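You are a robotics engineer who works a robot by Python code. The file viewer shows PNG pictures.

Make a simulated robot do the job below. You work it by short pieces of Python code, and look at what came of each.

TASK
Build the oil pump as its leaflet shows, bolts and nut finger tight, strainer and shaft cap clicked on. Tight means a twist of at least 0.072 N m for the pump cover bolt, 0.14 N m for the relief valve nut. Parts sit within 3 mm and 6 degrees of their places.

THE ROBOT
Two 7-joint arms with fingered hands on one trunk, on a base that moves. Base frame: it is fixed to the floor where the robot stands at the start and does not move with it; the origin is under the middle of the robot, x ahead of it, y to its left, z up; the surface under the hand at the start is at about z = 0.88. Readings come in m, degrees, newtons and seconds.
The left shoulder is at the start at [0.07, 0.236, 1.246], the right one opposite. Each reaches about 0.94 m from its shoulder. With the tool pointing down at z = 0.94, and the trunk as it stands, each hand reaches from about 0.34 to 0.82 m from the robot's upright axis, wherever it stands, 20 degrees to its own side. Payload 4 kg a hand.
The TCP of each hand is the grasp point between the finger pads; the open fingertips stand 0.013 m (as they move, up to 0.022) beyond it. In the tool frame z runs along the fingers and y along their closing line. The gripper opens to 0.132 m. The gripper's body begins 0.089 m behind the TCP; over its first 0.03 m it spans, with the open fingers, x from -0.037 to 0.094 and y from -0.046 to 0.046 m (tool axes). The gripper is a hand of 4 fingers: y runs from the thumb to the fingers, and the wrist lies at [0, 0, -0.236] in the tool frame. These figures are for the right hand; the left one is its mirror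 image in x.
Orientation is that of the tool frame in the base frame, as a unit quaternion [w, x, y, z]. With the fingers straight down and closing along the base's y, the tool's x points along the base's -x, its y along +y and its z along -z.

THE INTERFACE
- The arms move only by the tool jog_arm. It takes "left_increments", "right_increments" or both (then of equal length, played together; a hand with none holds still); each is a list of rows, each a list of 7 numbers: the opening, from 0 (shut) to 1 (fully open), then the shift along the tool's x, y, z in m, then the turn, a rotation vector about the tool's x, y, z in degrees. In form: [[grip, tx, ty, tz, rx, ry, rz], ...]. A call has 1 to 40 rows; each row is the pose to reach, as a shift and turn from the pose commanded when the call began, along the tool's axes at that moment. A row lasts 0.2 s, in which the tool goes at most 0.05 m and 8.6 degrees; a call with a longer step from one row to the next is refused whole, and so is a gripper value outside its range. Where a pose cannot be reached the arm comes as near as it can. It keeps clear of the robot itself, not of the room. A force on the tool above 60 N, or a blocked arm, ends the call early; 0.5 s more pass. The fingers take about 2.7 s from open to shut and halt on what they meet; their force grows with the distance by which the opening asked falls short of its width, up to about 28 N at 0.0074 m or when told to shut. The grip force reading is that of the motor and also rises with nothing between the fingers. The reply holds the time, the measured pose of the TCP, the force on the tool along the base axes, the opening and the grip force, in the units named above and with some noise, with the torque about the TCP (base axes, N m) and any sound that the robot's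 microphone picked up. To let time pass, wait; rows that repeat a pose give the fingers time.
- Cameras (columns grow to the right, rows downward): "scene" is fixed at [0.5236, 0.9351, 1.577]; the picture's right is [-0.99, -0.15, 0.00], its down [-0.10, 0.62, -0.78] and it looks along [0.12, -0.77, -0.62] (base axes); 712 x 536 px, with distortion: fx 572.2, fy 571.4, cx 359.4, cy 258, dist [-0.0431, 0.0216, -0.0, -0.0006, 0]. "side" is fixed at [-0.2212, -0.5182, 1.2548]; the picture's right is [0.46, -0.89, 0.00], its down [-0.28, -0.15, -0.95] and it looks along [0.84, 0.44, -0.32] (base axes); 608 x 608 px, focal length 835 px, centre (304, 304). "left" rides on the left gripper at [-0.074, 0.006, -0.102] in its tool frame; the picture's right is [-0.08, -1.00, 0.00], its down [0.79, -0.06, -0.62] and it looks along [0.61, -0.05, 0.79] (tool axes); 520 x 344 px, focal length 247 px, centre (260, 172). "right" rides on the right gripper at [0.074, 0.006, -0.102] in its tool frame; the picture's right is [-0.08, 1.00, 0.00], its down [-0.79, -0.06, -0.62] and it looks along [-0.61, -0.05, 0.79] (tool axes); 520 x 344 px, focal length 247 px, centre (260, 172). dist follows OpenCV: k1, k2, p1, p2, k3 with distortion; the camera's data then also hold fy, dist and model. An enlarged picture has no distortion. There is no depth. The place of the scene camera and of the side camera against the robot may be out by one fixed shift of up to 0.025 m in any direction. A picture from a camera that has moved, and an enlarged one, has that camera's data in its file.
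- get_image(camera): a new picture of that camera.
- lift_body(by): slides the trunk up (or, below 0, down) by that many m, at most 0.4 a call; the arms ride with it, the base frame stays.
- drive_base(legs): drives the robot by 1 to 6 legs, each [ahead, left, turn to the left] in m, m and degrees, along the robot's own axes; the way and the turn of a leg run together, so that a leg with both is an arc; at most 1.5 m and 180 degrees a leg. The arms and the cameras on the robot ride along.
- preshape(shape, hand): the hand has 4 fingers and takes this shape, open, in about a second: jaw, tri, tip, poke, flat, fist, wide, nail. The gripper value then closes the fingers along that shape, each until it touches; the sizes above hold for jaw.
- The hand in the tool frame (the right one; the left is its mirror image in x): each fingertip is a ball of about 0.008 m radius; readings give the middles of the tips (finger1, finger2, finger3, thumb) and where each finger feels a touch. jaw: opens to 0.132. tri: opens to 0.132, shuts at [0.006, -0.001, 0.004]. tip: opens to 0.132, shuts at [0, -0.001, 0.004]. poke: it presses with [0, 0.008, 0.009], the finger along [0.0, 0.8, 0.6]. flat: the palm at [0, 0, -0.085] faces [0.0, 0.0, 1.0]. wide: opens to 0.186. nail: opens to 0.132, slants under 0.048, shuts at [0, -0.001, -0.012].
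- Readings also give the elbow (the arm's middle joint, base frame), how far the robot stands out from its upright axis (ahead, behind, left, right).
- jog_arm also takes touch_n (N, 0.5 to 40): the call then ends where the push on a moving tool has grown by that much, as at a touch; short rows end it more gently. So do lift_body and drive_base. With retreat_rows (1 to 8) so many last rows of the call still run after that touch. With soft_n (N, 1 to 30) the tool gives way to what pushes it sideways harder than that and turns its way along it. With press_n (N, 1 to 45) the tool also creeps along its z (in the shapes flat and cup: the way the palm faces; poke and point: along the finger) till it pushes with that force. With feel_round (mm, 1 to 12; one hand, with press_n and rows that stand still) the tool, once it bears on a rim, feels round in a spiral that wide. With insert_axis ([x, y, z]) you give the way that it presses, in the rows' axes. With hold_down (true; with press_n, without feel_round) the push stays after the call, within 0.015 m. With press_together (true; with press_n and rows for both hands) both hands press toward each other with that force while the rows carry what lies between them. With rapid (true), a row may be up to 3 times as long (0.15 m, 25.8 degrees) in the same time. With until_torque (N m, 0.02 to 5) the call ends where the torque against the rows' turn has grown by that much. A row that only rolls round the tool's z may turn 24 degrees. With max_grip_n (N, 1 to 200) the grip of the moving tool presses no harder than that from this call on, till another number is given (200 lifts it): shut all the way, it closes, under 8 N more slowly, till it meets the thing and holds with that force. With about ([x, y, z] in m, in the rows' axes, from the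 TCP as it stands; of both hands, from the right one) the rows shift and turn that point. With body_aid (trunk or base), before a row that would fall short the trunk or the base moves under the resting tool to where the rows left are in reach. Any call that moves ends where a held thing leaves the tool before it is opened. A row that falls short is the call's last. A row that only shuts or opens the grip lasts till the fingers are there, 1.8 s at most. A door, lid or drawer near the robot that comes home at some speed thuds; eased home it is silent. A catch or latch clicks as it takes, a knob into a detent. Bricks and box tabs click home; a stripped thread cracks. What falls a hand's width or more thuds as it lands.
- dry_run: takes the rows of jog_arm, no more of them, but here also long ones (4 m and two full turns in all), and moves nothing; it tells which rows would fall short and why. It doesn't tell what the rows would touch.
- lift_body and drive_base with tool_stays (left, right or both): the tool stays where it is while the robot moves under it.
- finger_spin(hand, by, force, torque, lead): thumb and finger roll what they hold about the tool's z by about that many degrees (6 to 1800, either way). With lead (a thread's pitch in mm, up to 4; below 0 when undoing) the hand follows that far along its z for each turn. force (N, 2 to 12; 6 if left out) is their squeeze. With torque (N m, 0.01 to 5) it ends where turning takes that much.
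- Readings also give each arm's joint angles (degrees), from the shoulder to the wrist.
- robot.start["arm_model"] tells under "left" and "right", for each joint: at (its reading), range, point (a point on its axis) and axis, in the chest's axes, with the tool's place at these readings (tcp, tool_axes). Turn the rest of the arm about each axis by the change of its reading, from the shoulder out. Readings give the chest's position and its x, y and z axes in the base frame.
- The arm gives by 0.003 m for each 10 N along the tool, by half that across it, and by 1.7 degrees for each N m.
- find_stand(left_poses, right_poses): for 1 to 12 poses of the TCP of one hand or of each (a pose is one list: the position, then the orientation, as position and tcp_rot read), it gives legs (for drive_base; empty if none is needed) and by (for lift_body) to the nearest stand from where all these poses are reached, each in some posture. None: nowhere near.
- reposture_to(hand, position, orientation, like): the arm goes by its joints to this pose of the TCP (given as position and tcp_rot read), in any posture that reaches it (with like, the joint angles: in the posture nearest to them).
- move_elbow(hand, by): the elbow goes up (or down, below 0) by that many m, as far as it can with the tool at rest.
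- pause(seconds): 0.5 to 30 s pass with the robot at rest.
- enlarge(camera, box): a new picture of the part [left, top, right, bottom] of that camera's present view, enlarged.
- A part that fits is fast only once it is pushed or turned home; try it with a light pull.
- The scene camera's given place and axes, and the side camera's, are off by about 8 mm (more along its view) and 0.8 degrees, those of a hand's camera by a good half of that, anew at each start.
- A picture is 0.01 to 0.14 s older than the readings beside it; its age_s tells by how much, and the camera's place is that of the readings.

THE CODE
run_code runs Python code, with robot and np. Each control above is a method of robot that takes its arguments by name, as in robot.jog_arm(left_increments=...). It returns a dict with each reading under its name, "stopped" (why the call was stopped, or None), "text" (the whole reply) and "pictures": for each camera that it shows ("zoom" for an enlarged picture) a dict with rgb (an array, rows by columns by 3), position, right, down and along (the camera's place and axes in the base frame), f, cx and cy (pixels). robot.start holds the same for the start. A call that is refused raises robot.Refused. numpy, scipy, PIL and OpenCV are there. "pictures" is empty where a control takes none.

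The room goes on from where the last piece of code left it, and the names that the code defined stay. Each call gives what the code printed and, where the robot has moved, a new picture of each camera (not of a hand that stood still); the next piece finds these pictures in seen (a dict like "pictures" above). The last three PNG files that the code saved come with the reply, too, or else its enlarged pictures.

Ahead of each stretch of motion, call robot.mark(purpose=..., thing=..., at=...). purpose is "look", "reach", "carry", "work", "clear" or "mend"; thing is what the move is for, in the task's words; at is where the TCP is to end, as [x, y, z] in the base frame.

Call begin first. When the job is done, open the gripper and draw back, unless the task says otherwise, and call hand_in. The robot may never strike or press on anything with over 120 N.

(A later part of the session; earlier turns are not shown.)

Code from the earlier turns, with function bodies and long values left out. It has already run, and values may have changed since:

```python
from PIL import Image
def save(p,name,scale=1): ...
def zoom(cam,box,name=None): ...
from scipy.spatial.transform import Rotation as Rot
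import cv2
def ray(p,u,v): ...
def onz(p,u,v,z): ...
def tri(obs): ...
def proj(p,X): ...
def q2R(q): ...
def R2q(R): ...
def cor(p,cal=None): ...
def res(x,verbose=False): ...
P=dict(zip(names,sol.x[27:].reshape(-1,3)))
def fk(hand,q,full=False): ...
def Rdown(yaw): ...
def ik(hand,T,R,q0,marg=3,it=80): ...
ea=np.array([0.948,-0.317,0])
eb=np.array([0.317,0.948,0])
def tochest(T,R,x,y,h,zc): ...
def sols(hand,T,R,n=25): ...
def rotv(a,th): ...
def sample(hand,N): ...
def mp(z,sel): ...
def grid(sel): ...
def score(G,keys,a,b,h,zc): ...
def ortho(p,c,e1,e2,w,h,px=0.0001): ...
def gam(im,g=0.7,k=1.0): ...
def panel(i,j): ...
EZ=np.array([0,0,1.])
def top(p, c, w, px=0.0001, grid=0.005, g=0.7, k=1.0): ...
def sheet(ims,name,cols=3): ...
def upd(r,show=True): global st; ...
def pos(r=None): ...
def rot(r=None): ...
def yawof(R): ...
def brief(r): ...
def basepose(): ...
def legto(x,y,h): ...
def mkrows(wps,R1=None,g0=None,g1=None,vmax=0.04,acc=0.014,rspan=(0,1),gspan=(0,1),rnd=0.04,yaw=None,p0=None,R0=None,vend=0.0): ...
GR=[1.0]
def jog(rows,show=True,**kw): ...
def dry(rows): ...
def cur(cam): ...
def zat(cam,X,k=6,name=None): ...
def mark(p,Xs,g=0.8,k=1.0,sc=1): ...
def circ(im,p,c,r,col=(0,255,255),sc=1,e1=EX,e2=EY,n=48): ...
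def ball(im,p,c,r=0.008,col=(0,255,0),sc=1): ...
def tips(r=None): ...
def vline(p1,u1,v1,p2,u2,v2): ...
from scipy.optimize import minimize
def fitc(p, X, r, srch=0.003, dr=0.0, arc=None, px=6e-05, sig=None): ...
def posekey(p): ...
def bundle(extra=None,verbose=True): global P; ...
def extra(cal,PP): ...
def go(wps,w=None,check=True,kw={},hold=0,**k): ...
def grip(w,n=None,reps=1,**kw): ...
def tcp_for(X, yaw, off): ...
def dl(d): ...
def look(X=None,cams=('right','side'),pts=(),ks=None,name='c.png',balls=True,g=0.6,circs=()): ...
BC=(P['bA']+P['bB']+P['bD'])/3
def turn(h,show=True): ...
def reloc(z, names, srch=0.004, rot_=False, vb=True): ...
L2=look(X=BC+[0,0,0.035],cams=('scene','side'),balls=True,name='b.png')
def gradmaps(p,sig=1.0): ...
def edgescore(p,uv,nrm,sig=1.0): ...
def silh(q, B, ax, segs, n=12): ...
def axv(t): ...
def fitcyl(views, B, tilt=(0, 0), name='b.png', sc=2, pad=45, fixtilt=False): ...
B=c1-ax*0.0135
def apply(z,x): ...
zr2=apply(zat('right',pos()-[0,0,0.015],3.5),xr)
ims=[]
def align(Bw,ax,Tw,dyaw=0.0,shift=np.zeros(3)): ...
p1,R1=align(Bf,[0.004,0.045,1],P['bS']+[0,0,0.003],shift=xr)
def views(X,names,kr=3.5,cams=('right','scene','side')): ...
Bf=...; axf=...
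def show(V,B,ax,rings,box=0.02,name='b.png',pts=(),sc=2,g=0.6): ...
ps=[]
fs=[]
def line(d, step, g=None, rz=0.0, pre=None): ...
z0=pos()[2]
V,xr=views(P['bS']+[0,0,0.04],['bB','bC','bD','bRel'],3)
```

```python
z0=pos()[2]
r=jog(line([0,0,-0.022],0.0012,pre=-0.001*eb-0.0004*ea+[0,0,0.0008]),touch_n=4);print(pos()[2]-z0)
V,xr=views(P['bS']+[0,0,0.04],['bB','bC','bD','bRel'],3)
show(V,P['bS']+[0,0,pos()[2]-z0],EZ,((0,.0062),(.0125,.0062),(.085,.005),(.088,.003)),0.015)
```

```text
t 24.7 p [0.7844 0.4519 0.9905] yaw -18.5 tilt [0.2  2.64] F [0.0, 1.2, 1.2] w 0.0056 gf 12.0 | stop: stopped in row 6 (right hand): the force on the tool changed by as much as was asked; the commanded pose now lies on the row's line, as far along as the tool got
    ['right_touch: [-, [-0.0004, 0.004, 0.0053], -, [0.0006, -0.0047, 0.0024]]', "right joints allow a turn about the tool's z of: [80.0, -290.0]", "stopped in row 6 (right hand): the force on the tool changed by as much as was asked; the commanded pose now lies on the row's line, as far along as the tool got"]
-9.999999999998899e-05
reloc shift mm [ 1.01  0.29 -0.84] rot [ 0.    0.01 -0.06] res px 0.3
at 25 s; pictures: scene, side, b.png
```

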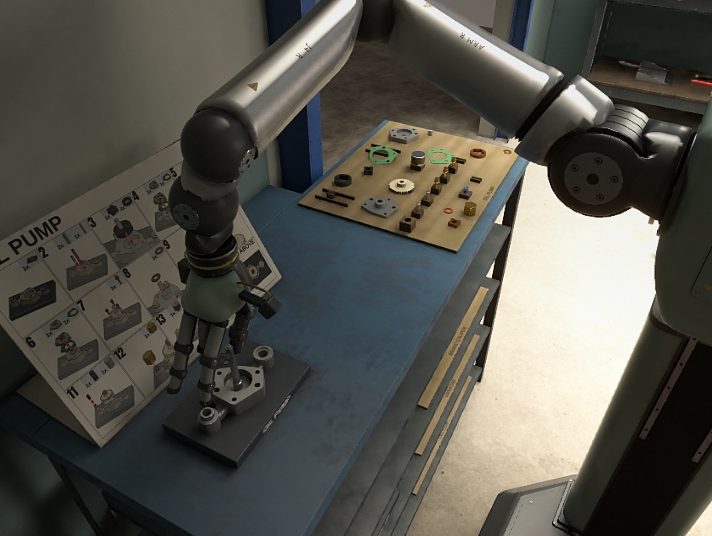

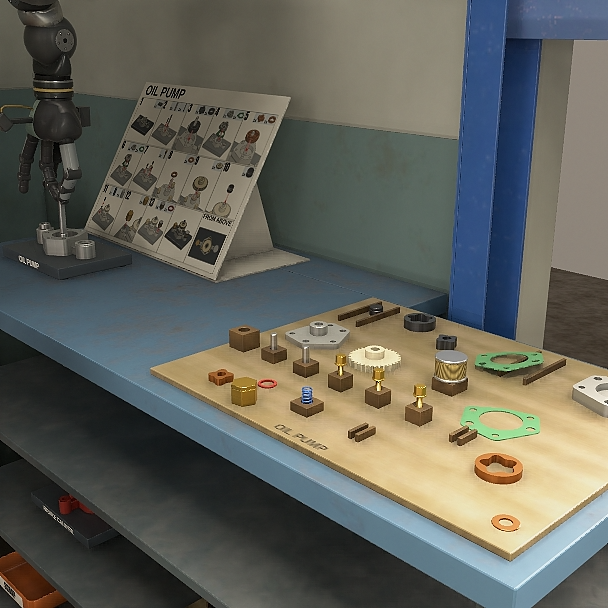

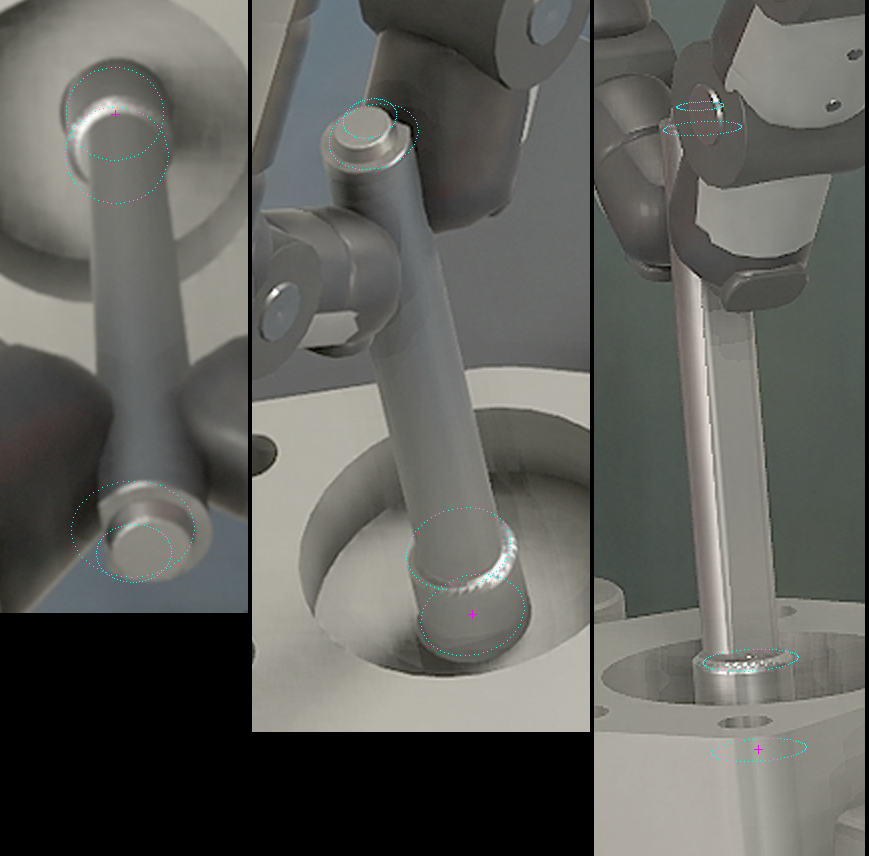

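```python
za=apply(zat('right',P['bS'],6),xr);zs=V['scene']
im1=gam(ortho(za,P['bS'],ea,eb,0.03,0.03,0.00005),0.55);im2=gam(ortho(zs,P['bS'],ea,eb,0.03,0.03,0.00005),0.55)
for im in(im1,im2):
    for t in np.linspace(0,6.283,60): cv2.circle(im,(int(300+134*np.cos(t)),int(300+134*np.sin(t))),1,(0,255,255),-1)
sheet([im1,im2],'b.png',2)
r=upd(robot.pause(seconds=1.0));print(r['right_ft_torque'])
```

```text
t 25.7 p [0.7844 0.4519 0.9905] yaw -18.5 tilt [0.2  2.64] F [-0.5, 0.1, 0.8] w 0.0056 gf 12.0 | stop: None
    ['left_mean force: [-0.08, -0.19, 0.14]', 'right_mean force: [-0.06, -0.23, 1.08]', 'right_touch: [-, [-0.0003, 0.0042, 0.0053], -, [0.0001, -0.0056, 0.003]]']
[0.0, 0.0, -0.03]
at 26 s; pictures: scene, side, b.png
```

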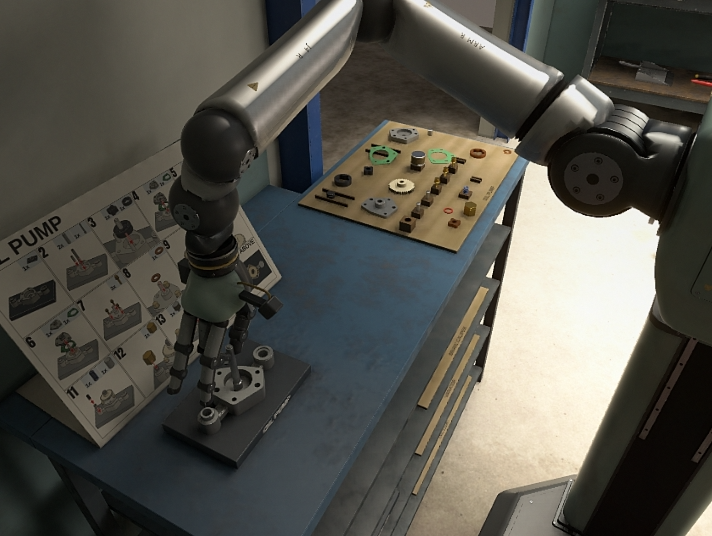

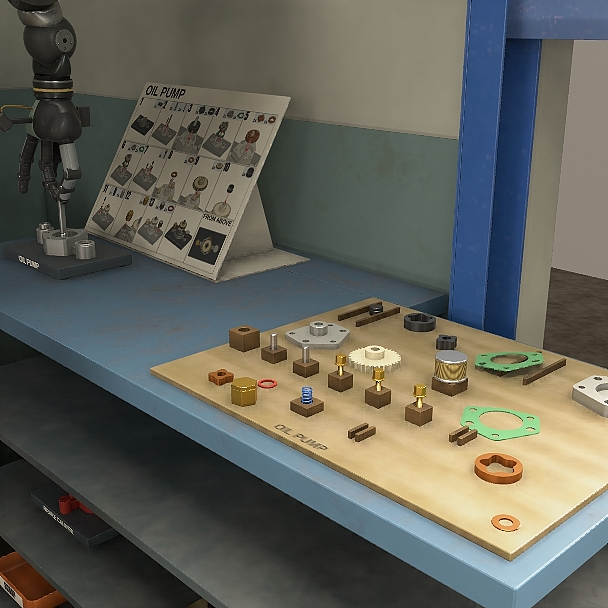

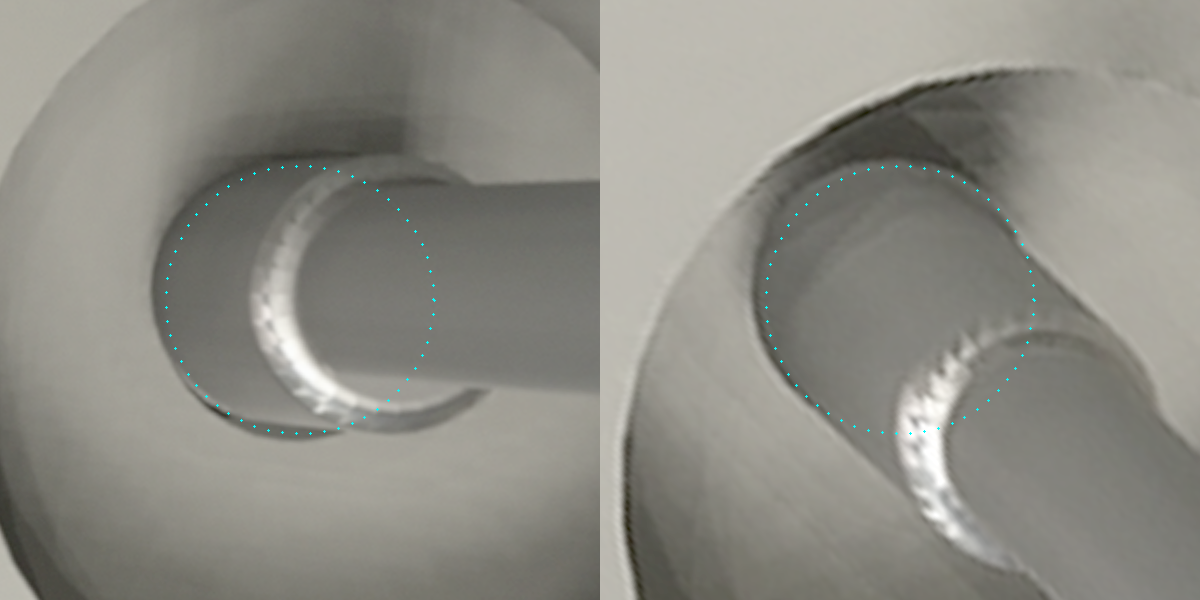

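```python
z0=pos()[2]
rows=line(0.0012*ea-0.0008*eb,0.0003);rows+=[rows[-1]]*4
r=jog(rows,press_n=2,insert_axis=dl([0,0,-1]));print(pos()[2]-z0)
V,xr=views(P['bS']+[0,0,0.04],['bB','bC','bD','bRel'],3)
show(V,P['bS']+[0,0,pos()[2]-z0],EZ,((0,.0064),(.0125,.0064),(.085,.005),(.088,.003)),0.015)
```

```text
t 27.6 p [0.785  0.4508 0.9911] yaw -18.5 tilt [0.2  2.64] F [0.4, 0.6, 1.3] w 0.0056 gf 11.4 | stop: None
    ['left_mean force: [0.06, 0.15, 0.16]', 'right_mean force: [0.05, -0.08, 1.76]', 'right_touch: [-, [0.0002, 0.0043, 0.0048], -, [0.0007, -0.0051, 0.0034]]', "right joints allow a turn about the tool's z of: [80.0, -290.0]"]
0.0005999999999999339
reloc shift mm [ 2.02  0.58 -1.11] rot [-0.    0.01  0.  ] res px 0.3
at 28 s; pictures: scene, side, b.png
```

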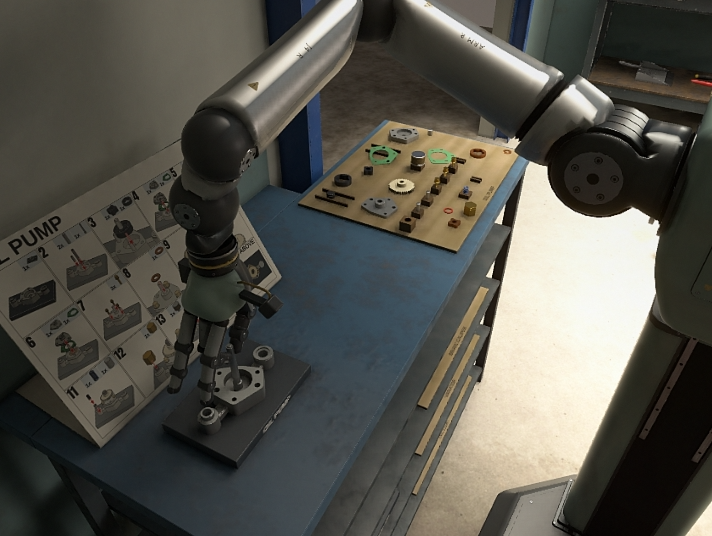

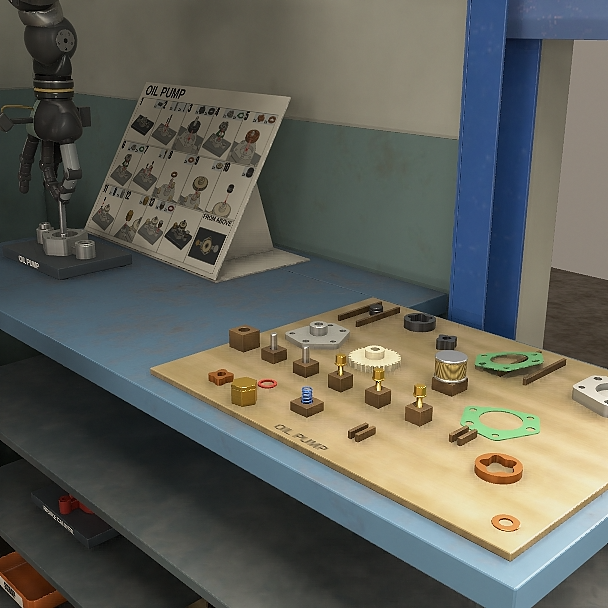

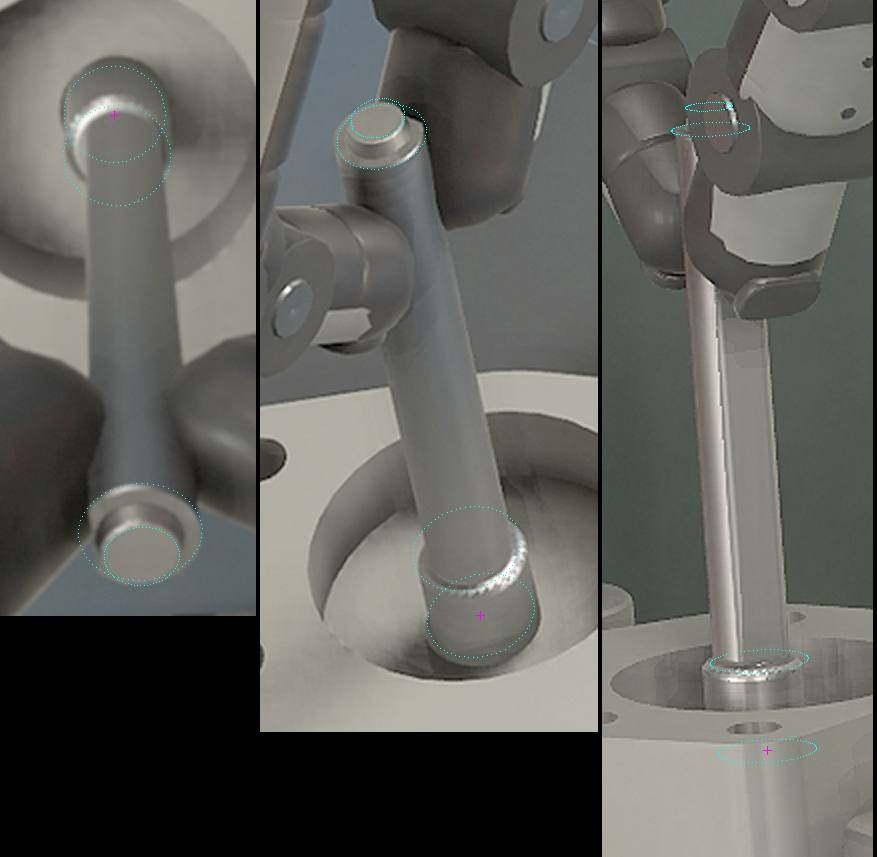

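```python
z0=pos()[2]
r=jog(line([0,0,0.0025]+0.0004*ea-0.0002*eb,0.0013));print(pos()[2]-z0)
V,xr=views(P['bS']+[0,0,0.04],['bB','bC','bD','bRel'],3)
V['right']=apply(zat('right',P['bS']+[0,0,0.008],6),xr)
def rimpts(q,C,ax,r,half=75,n=15):
    # near half of a rim as seen from camera q
    d=q['position']-C;e1=d-ax*(d@ax);e1/=np.linalg.norm(e1);e2=np.cross(ax,e1);t=np.radians(np.linspace(-half,half,n))[:,None]
    f=lambda t:proj(q,C+r*(np.cos(t)*e1+np.sin(t)*e2));a=f(t);tn=f(t+0.01)-a;tn/=np.linalg.norm(tn,axis=1)[:,None]
    return a,np.c_[-tn[:,1],tn[:,0]]
def fitfoot(V,B,ax,r,seg,rims=('right','scene','side'),sil=('right','scene','side'),srch=1.5,dz=1.5,dr=0.15,segs={},half=75):
    Q={c:cor(V[c]) for c in V};ax=np.array(ax,float);ax/=np.linalg.norm(ax)
    def f(x,sig):
        C=B+x[:3]*1e-3;rr=r+x[3]*1e-3;s=0
        for c in V:
            if c in sil: s+=edgescore(V[c],*silh(Q[c],C,ax,[(*segs.get(c,seg),rr)],8),sig).mean()
            if c in rims: s+=edgescore(V[c],*rimpts(Q[c],C,ax,rr,half),sig).mean()
        return -s+0.02*(x[3]/dr)**2
    cand=[np.array([i,j,k,0.]) for i in np.linspace(-srch,srch,7) for j in np.linspace(-srch,srch,7) for k in np.linspace(-dz,dz,5)]
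    cand.sort(key=lambda x:f(x,1.5));best=None
    for x in cand[:4]:
        s=minimize(f,x,args=(1.0,),method='Nelder-Mead',options=dict(initial_simplex=x+np.vstack([np.zeros(4),np.diag([.2,.2,.2,.05])]),xatol=0.01,fatol=1e-5))
        if best is None or s.fun<best.fun: best=s
    return B+best.x[:3]*1e-3,r+best.x[3]*1e-3
ab=lambda d:(np.array([d@ea,d@eb,d[2]])*1000).round(2)
Bf,rr=fitfoot(V,P['bS']+[0,0,0.002],EZ,0.0064,(0.002,0.011),rims=('right','scene'),segs={'side':(0.007,0.011)})
print(ab(Bf-P['bS']),rr)
show(V,Bf,EZ,((0,rr),(.0125,rr)),0.012,pts=[P['bS']])
```

```text
t 28.3 p [0.7859 0.4501 0.9919] yaw -18.5 tilt [0.2  2.64] F [0.1, -0.3, -1.1] w 0.0054 gf 12.3 | stop: None
    ['right_touch: [-, [0.0002, 0.0039, 0.0046], -, [0.0007, -0.0055, 0.0032]]', "right joints allow a turn about the tool's z of: [80.0, -290.0]"]
0.0008000000000000229
reloc shift mm [ 1.1  -0.35 -2.05] rot [-0.    0.01 -0.09] res px 0.6
[-0.29  0.   -0.82] 0.006331492996091987
at 28 s; pictures: scene, side, b.png
```

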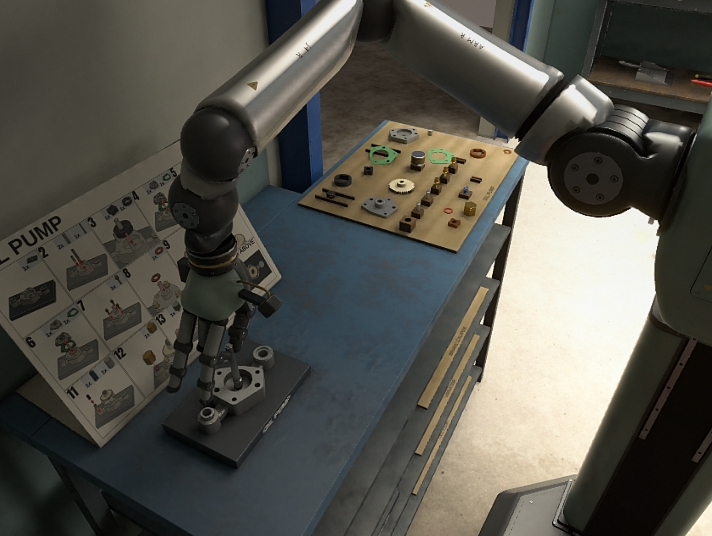

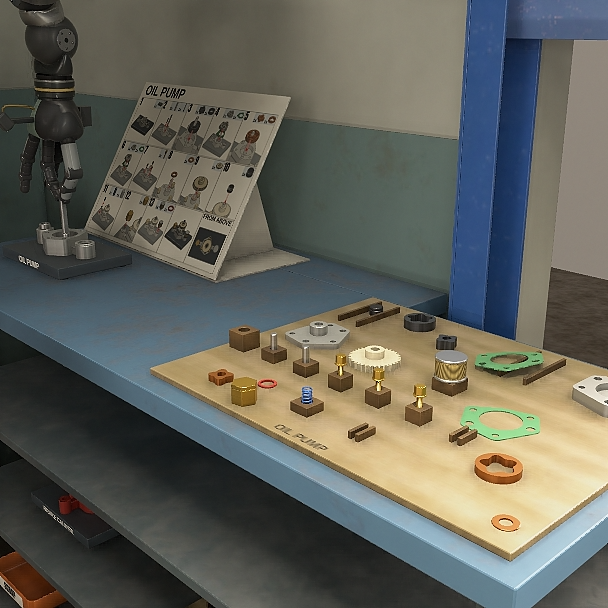

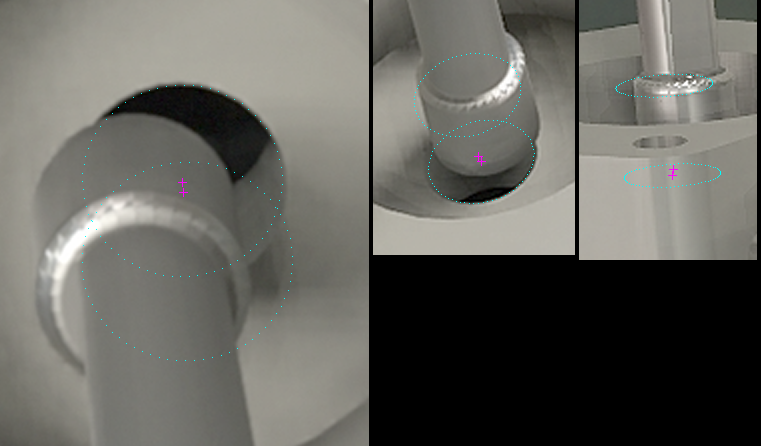

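```python
Bf,rr=fitfoot(V,P['bS']+[0,0,0.001]+0.0015*ea-0.003*eb,EZ,0.0064,(0.002,0.011),rims=('right','scene'),segs={'side':(0.008,0.011)},srch=1,dz=1)
print(ab(Bf-P['bS']),rr)
V2=dict(V);V2['right']=apply(zat('right',P['bS']+[0,0,0.045],3),xr)
def topfit(V2,T0):
    def f(x):
        return -sum(edgescore(V2[c],*rimpts(cor(V2[c]),T0+x*1e-3,EZ,0.0031,180,24),1.0).mean() for c in('right','scene'))
    cand=[np.array([i,j,k]) for i in np.linspace(-2,2,9) for j in np.linspace(-2,2,9) for k in np.linspace(-1,1,5)];cand.sort(key=f)
    return T0+minimize(f,cand[0],method='Nelder-Mead',options=dict(initial_simplex=cand[0]+np.vstack([np.zeros(3),0.2*np.eye(3)]))).x*1e-3
Tf=topfit(V2,P['bS']+[0,0,0.089]);print(ab(Tf-P['bS']))
ax=(Tf-Bf)/np.linalg.norm(Tf-Bf);print(ab(ax),np.linalg.norm(Tf-Bf))
show(V2,Bf,ax,((0,rr),(.0125,rr),(np.linalg.norm(Tf-Bf),.0031)),0.012,pts=[P['bS']])
```

```text
[ 1.05 -3.03  0.52] 0.006536890209480433
[ 1.39  0.14 87.76]
[  3.89  36.31 999.33] 0.0872999341997986
at 28 s; pictures: b.png
```

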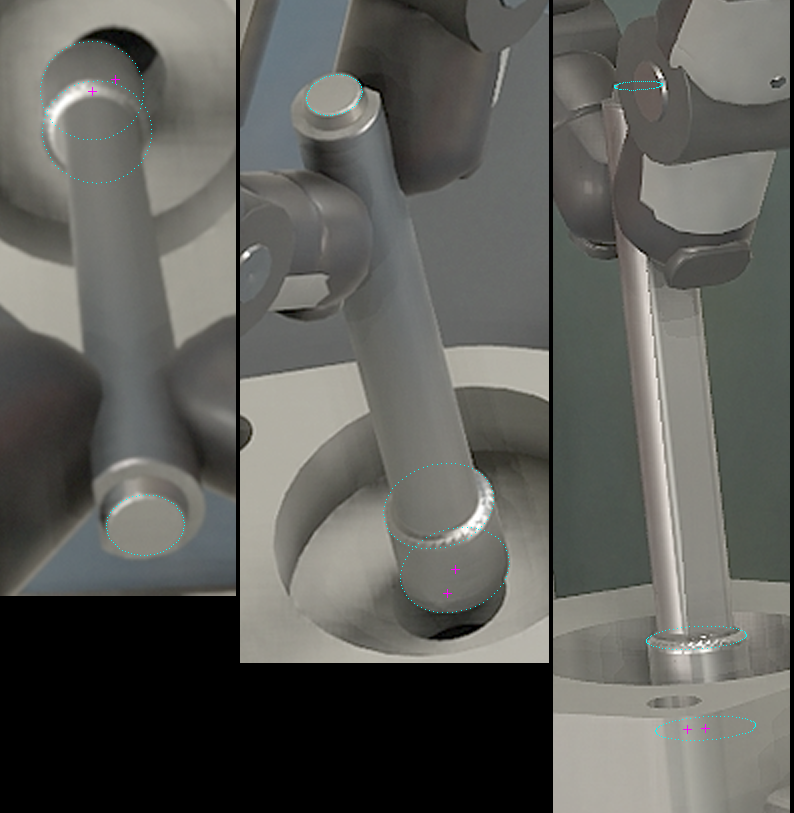

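```python
def meas(B0,srch=1.2):
    global V,xr
    _,xr=reloc(zat('right',BC,2.5),['bB','bC','bD','bRel'])
    V={'right':apply(zat('right',B0+[0,0,0.006],6),xr),'scene':zat('scene',B0+[0,0,0.04],6),'side':zat('side',B0+[0,0,0.04],6)}
    Bf,rr=fitfoot(V,B0,EZ,0.0065,(0.002,0.011),rims=('right','scene'),segs={'side':(0.0085,0.011)},srch=srch,dz=0.6,dr=0.02)
    V2=dict(V);V2['right']=apply(zat('right',B0+[0,0,0.045],3),xr)
    Tf=topfit(V2,B0+[0,0,0.0873]);print('foot',ab(Bf-P['bS']),'top',ab(Tf-P['bS']))
    ax=(Tf-Bf)/np.linalg.norm(Tf-Bf);show(V,Bf,ax,((0,rr),(.0125,rr)),0.012,pts=[P['bS']])
    return Bf,ax
p1,R1=align(Bf,ax,P['bS']+[0,0,0.0025],shift=xr)
print(ab(p1-pos()));p0=pos()
go([p1],R1=R1,acc=0.002,hold=1);print(ab(pos()-p0))
Bf,ax=meas(P['bS']+[0,0,0.002])
```

```text
[-1.34  0.31  2.06]
t 29.6 p [0.7842 0.4515 0.9947] yaw -18.6 tilt [1.06 4.35] F [-0.1, -0.1, -0.6] w 0.0054 gf 11.9 | stop: None
    ['right_touch: [-, [-0.0002, 0.0036, 0.004], -, [-0.0002, -0.0048, 0.0029]]', "right joints allow a turn about the tool's z of: [80.0, -290.0]"]
[-2.06  0.79  2.8 ]
reloc shift mm [ 1.06  0.62 -1.27] rot [-0.    0.01 -0.09] res px 0.2
foot [-0.9   0.36  3.34] top [-0.39  0.86 90.67]
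at 30 s; pictures: scene, right, side, b.png
```

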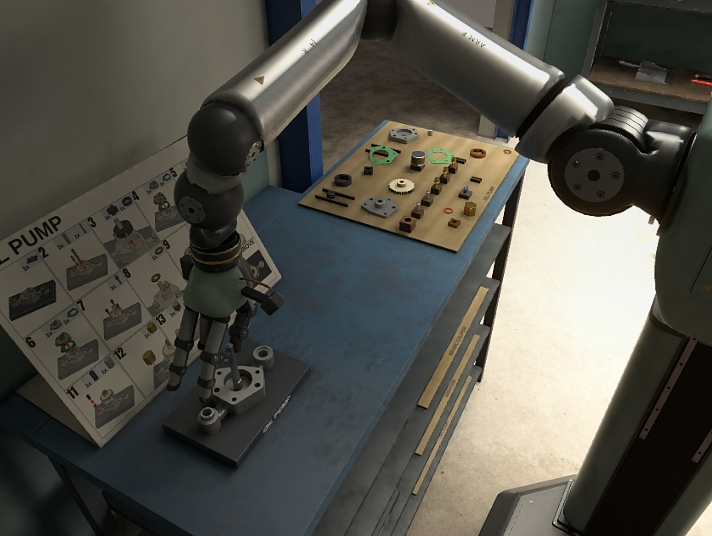

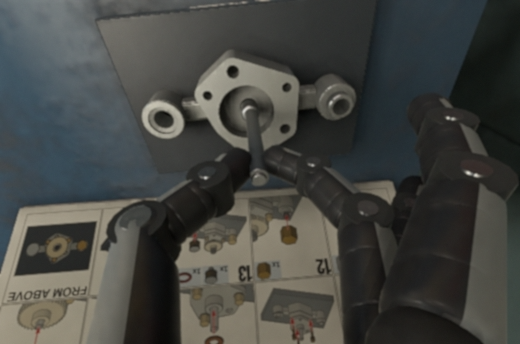

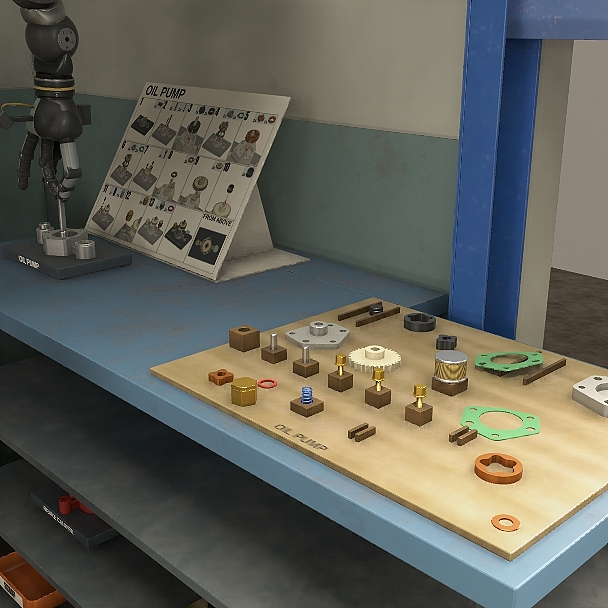

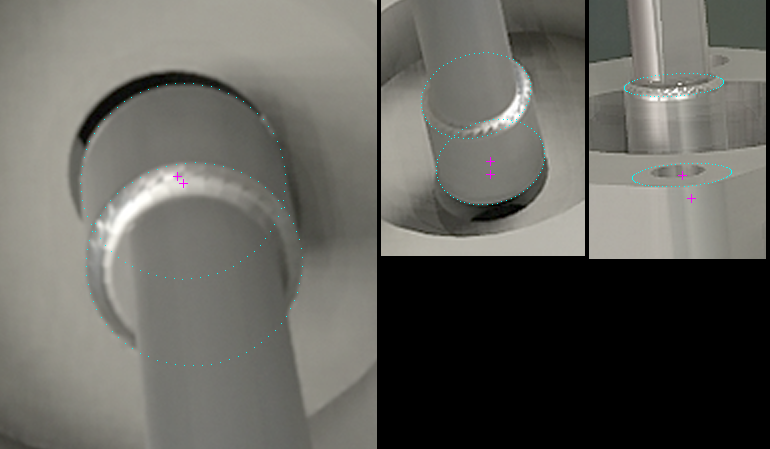

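```python
def abv(a,b,z): return (a*ea+b*eb+z*EZ)*1e-3
def nudge(a,b,z,n=2,rz=0):
    p0=pos();d=abv(a,b,z)
    r=jog([[GR[0]]+dl(d*i/n)+[0,0,-rz*i/n] for i in range(1,n+1)],show=False);print('nudge',a,b,z,'read',ab(pos()-p0),'F',r['right_ft_force']);return r
nudge(0.5,-0.2,-1.4)
Bf,ax=meas(P['bS']+[0,0,0.0015])
```

```text
nudge 0.5 -0.2 -1.4 read [ 0.38 -0.82 -1.1 ] F [-0.1, 0.2, -1.0]
reloc shift mm [ 1.4   0.87 -0.23] rot [ 0.    0.   -0.03] res px 0.2
foot [ 0.07 -0.5   2.37] top [ 0.52  0.04 89.72]
at 30 s; pictures: scene, side, b.png
```

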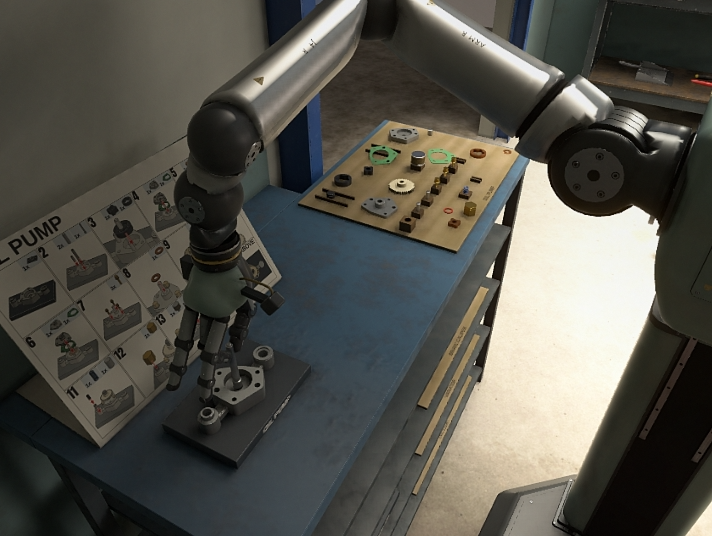

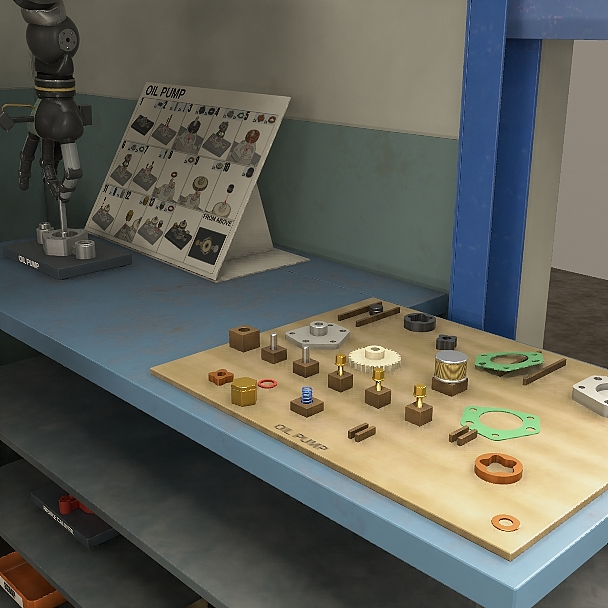

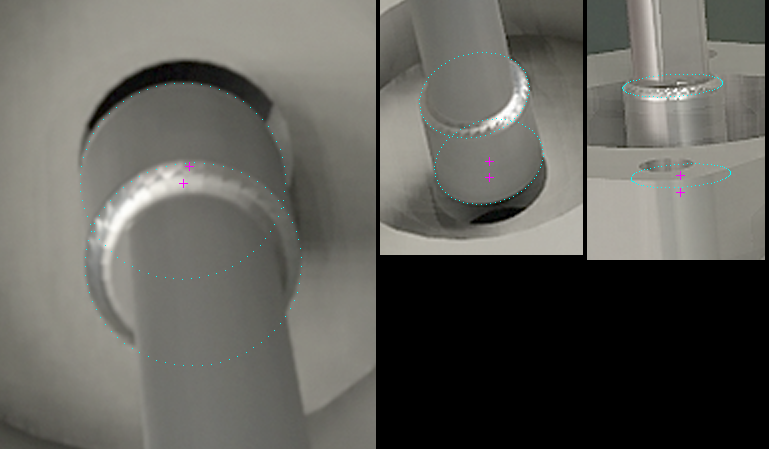

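```python
nudge(0.0,0.3,-1.4)
Bf,ax=meas(P['bS']+[0,0,0.001])
```

```text
nudge 0.0 0.3 -1.4 read [-0.82  1.52  0.  ] F [-0.4, 0.9, -0.4]
reloc shift mm [ 1.15 -0.52 -0.27] rot [ 0.    0.   -0.07] res px 0.1
foot [-0.23  0.97  1.46] top [-0.12  1.1  89.1 ]
at 31 s; pictures: scene, side, b.png
```

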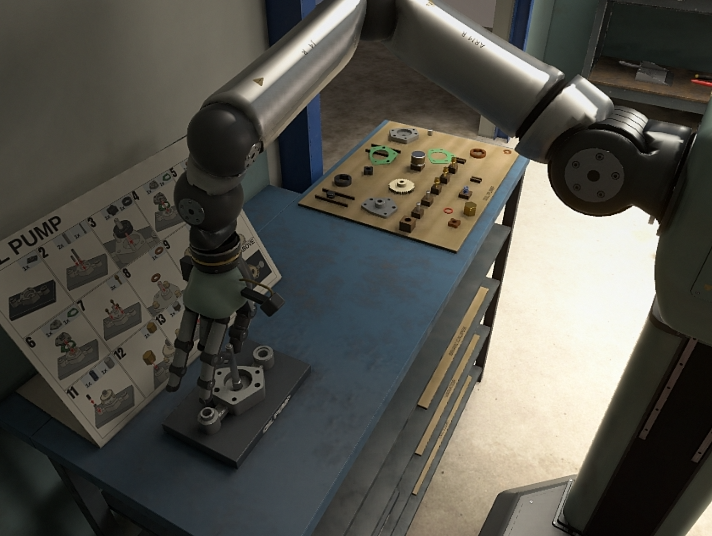

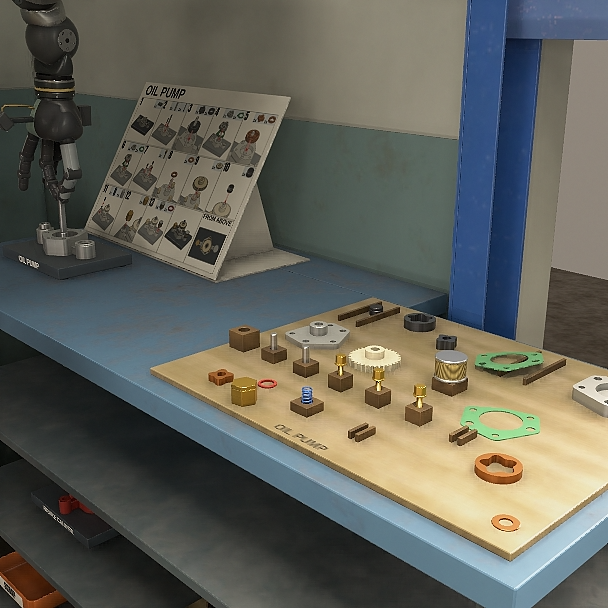

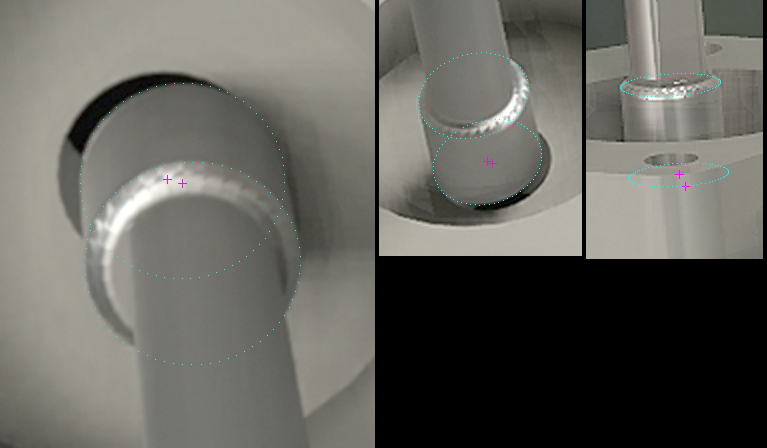

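```python
def align(Bw,ax,Tw,dyaw=0.0,shift=np.zeros(3),to=EZ):
    ax=np.array(ax,float)/np.linalg.norm(ax);to=np.array(to,float)/np.linalg.norm(to);v=np.cross(ax,to);s=np.linalg.norm(v)
    Rc=Rot.from_rotvec(to*np.radians(dyaw)).as_matrix()@(Rot.from_rotvec(v/s*np.arcsin(s)).as_matrix() if s>1e-9 else np.eye(3))
    pw=pos()+shift[:3]
    return np.array(Tw)+Rc@(pw-np.array(Bw))-shift[:3],Rc@rot()
axl=EZ*np.cos(np.radians(6))+eb*np.sin(np.radians(6))
p1,R1=align(Bf,ax,P['bS']+abv(0.1,-1.2,2.5),shift=xr,to=axl)
go([p1],R1=R1,acc=0.003);z0=pos()[2]
r=jog(line([0,0,-0.007],0.001),touch_n=3);print(pos()[2]-z0)
_,xr=reloc(zat('right',BC,2.5),['bB','bC','bD','bRel'])
B0=P['bS']
V={'right':apply(zat('right',B0+[0,0,0.006],6),xr),'scene':zat('scene',B0+[0,0,0.04],6),'side':zat('side',B0+[0,0,0.04],6)}
show(V,B0,axl,((0,.0068),(.0125,rr)),0.014)
```

```text
t 32.8 p [0.7863 0.457  0.9926] yaw -18.4 tilt [-0.62 -0.94] F [-0.4, 0.3, -0.5] w 0.0053 gf 11.8 | stop: None
    ['right_touch: [-, [0.0002, 0.0044, 0.0048], -, [-0.0002, -0.0049, 0.0032]]', "right joints allow a turn about the tool's z of: [80.0, -290.0]"]
t 34.5 p [0.7869 0.4564 0.991 ] yaw -18.4 tilt [-0.62 -0.94] F [0.0, 0.1, 0.3] w 0.0052 gf 12.5 | stop: stopped in row 6 (right hand): the force on the tool changed by as much as was asked; the commanded pose now lies on the row's line, as far along as the tool got
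    ['right_touch: [-, [0.0002, 0.0037, 0.0053], -, [0.0, -0.005, 0.0031]]', "right joints allow a turn about the tool's z of: [80.0, -290.0]", "stopped in row 6 (right hand): the force on the tool changed by as much as was asked; the commanded pose now lies on the row's line, as far along as the tool got"]
-0.0016000000000000458
reloc shift mm [ 1.98 -0.67 -0.46] rot [ 0.    0.01 -0.01] res px 0.3
at 34 s; pictures: scene, right, side, b.png
```

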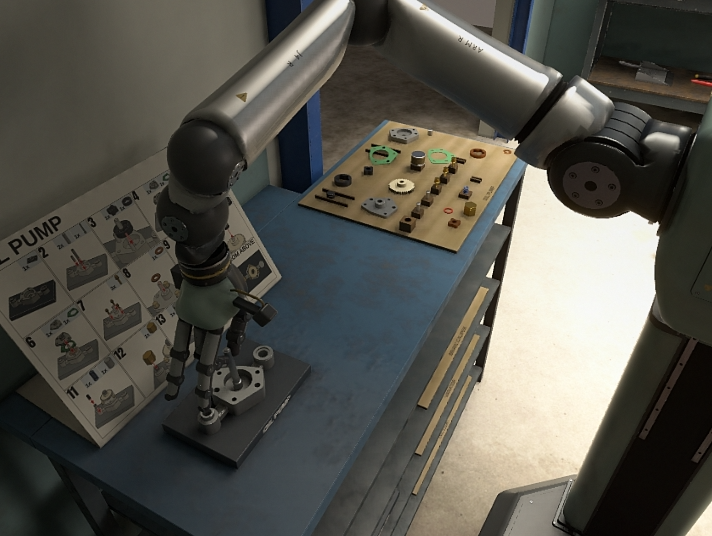

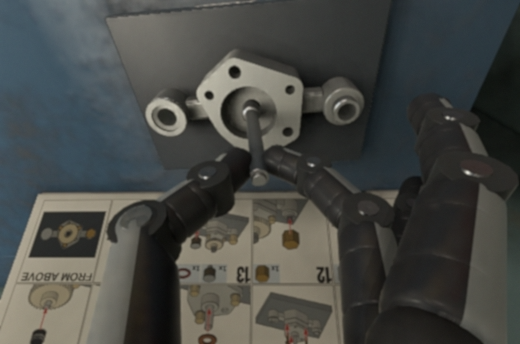

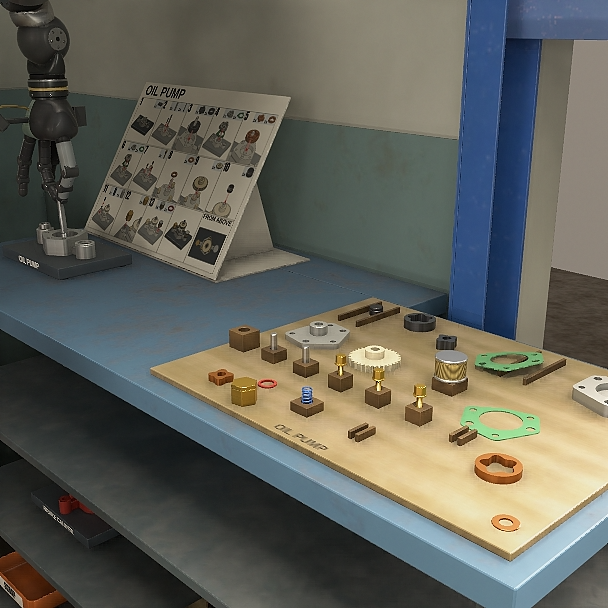

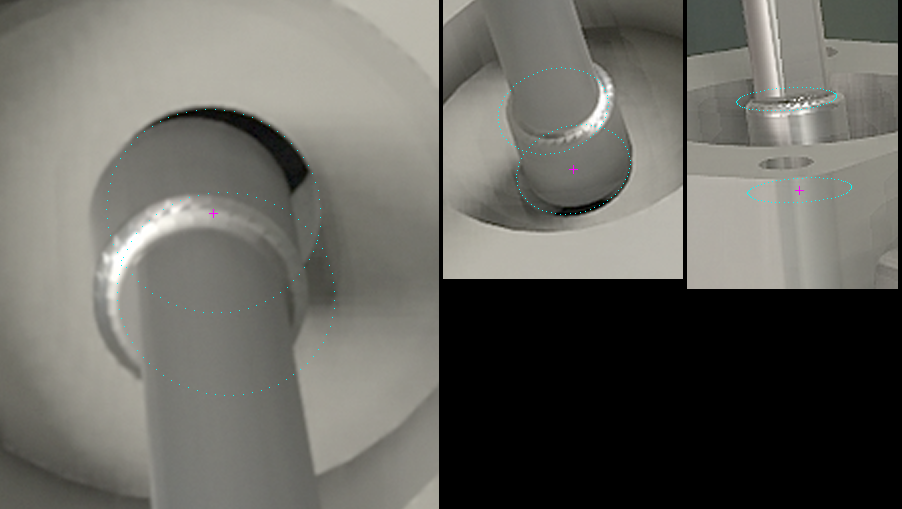

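```python
z0=pos()[2]
rows=line(abv(-0.7,3.0,0),0.0006);rows+=[rows[-1]]*4
r=jog(rows,press_n=1,insert_axis=dl([0,0,-1]));print(pos()[2]-z0)
_,xr=reloc(zat('right',BC,2.5),['bB','bC','bD','bRel'])
V={'right':apply(zat('right',B0+[0,0,0.006],6),xr),'scene':zat('scene',B0+[0,0,0.04],6),'side':zat('side',B0+[0,0,0.04],6)}
show(V,B0,axl,((0,.0068),(.0125,rr)),0.014)
```

```text
t 36.7 p [0.7868 0.4601 0.9889] yaw -18.4 tilt [-0.62 -0.94] F [0.0, -0.3, -0.4] w 0.0052 gf 12.3 | stop: None
    ['left_mean force: [-0.04, -0.16, 0.14]', 'right_mean force: [0.18, 0.01, -0.37]', 'right_touch: [-, [0.0002, 0.0044, 0.0041], -, [-0.0002, -0.0053, 0.0029]]', "right joints allow a turn about the tool's z of: [80.0, -290.0]"]
-0.0020999999999999908
reloc shift mm [ 1.15  0.65 -2.28] rot [0.   0.01 0.02] res px 0.2
at 37 s; pictures: scene, side, b.png
```

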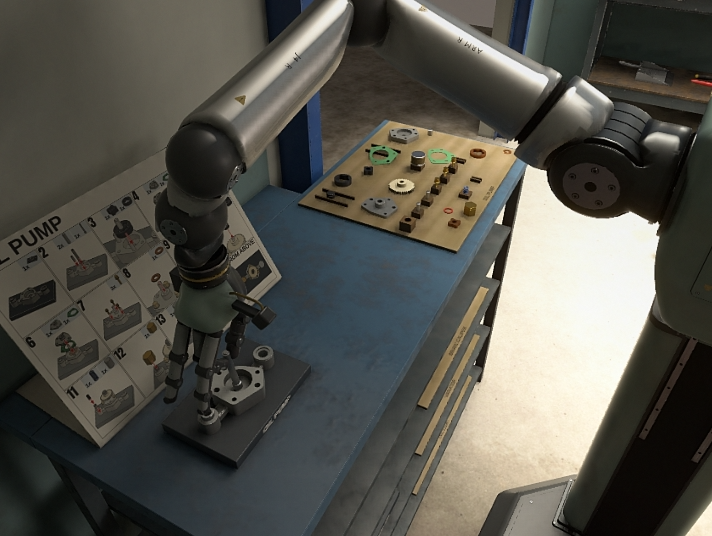

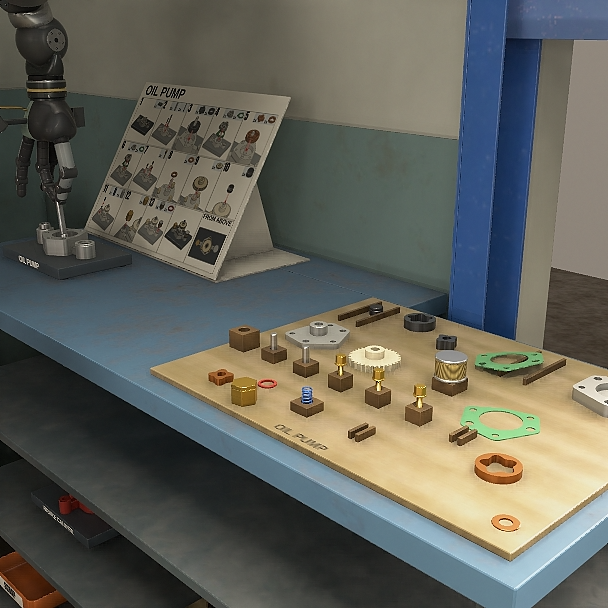

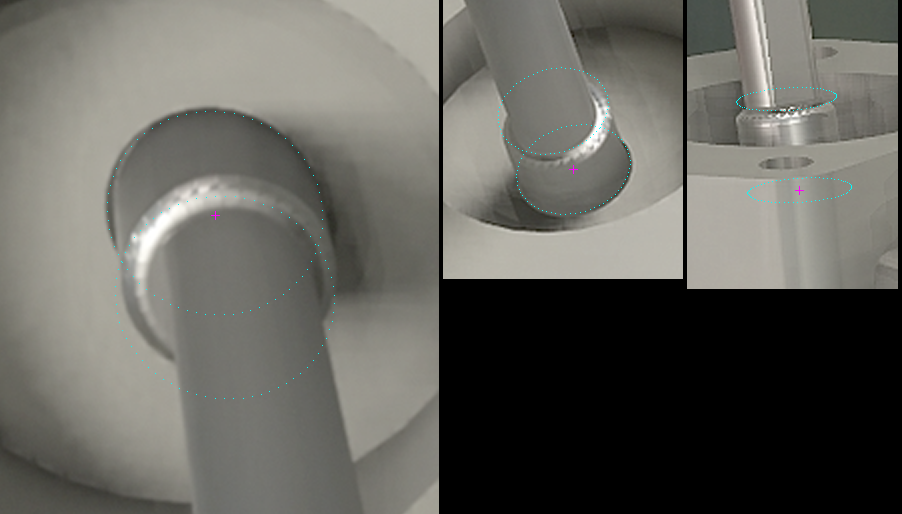

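```python
def Rt(yaw,tilt=0.0):
    # tool down at this yaw, leaned about its x so that tool z tips toward tool +y by tilt degrees
    return Rdown(yaw)@Rot.from_euler('x',-tilt,degrees=True).as_matrix()
print(np.degrees(Rt(-18.5,4.5)[:2,2]))
z0=pos()[2]
p1=pos()+[-0.0026,-0.0096,-0.002]
rows=mkrows([p1],R1=Rt(-18.5,4.5),acc=0.002)
last=rows[-1];dn=np.array(dl([0,0,-0.0015]))
rows+=[[last[0]]+list(map(float,np.array(last[1:4])+dn*i))+last[4:] for i in range(1,14)]
r=jog(rows,touch_n=6);print(pos()[2]-z0)
V,xr=views(P['bS']+[0,0,0.04],['bB','bC','bD','bRel'],3)
show(V,P['bS'],EZ,((0,.0068),(.07,.005)),0.015)
```

```text
[1.4264 4.2631]
t 40.7 p [0.7846 0.4499 0.9781] yaw -18.7 tilt [1.36 4.07] F [-0.5, -0.6, 2.3] w 0.0044 gf 12.2 | stop: stopped in row 17 (right hand): the force on the tool changed by as much as was asked; the commanded pose now lies on the row's line, as far along as the tool got
    ['right_touch: [-, [0.0003, 0.0036, 0.0051], -, [0.0001, -0.0047, 0.0034]]', "right joints allow a turn about the tool's z of: [80.0, -290.0]", "stopped in row 17 (right hand): the force on the tool changed by as much as was asked; the commanded pose now lies on the row's line, as far along as the tool got"]
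-0.010800000000000032
reloc shift mm [ 0.58 -0.04 -0.51] rot [0.   0.01 0.09] res px 0.4
at 41 s; pictures: scene, right, side, b.png
```

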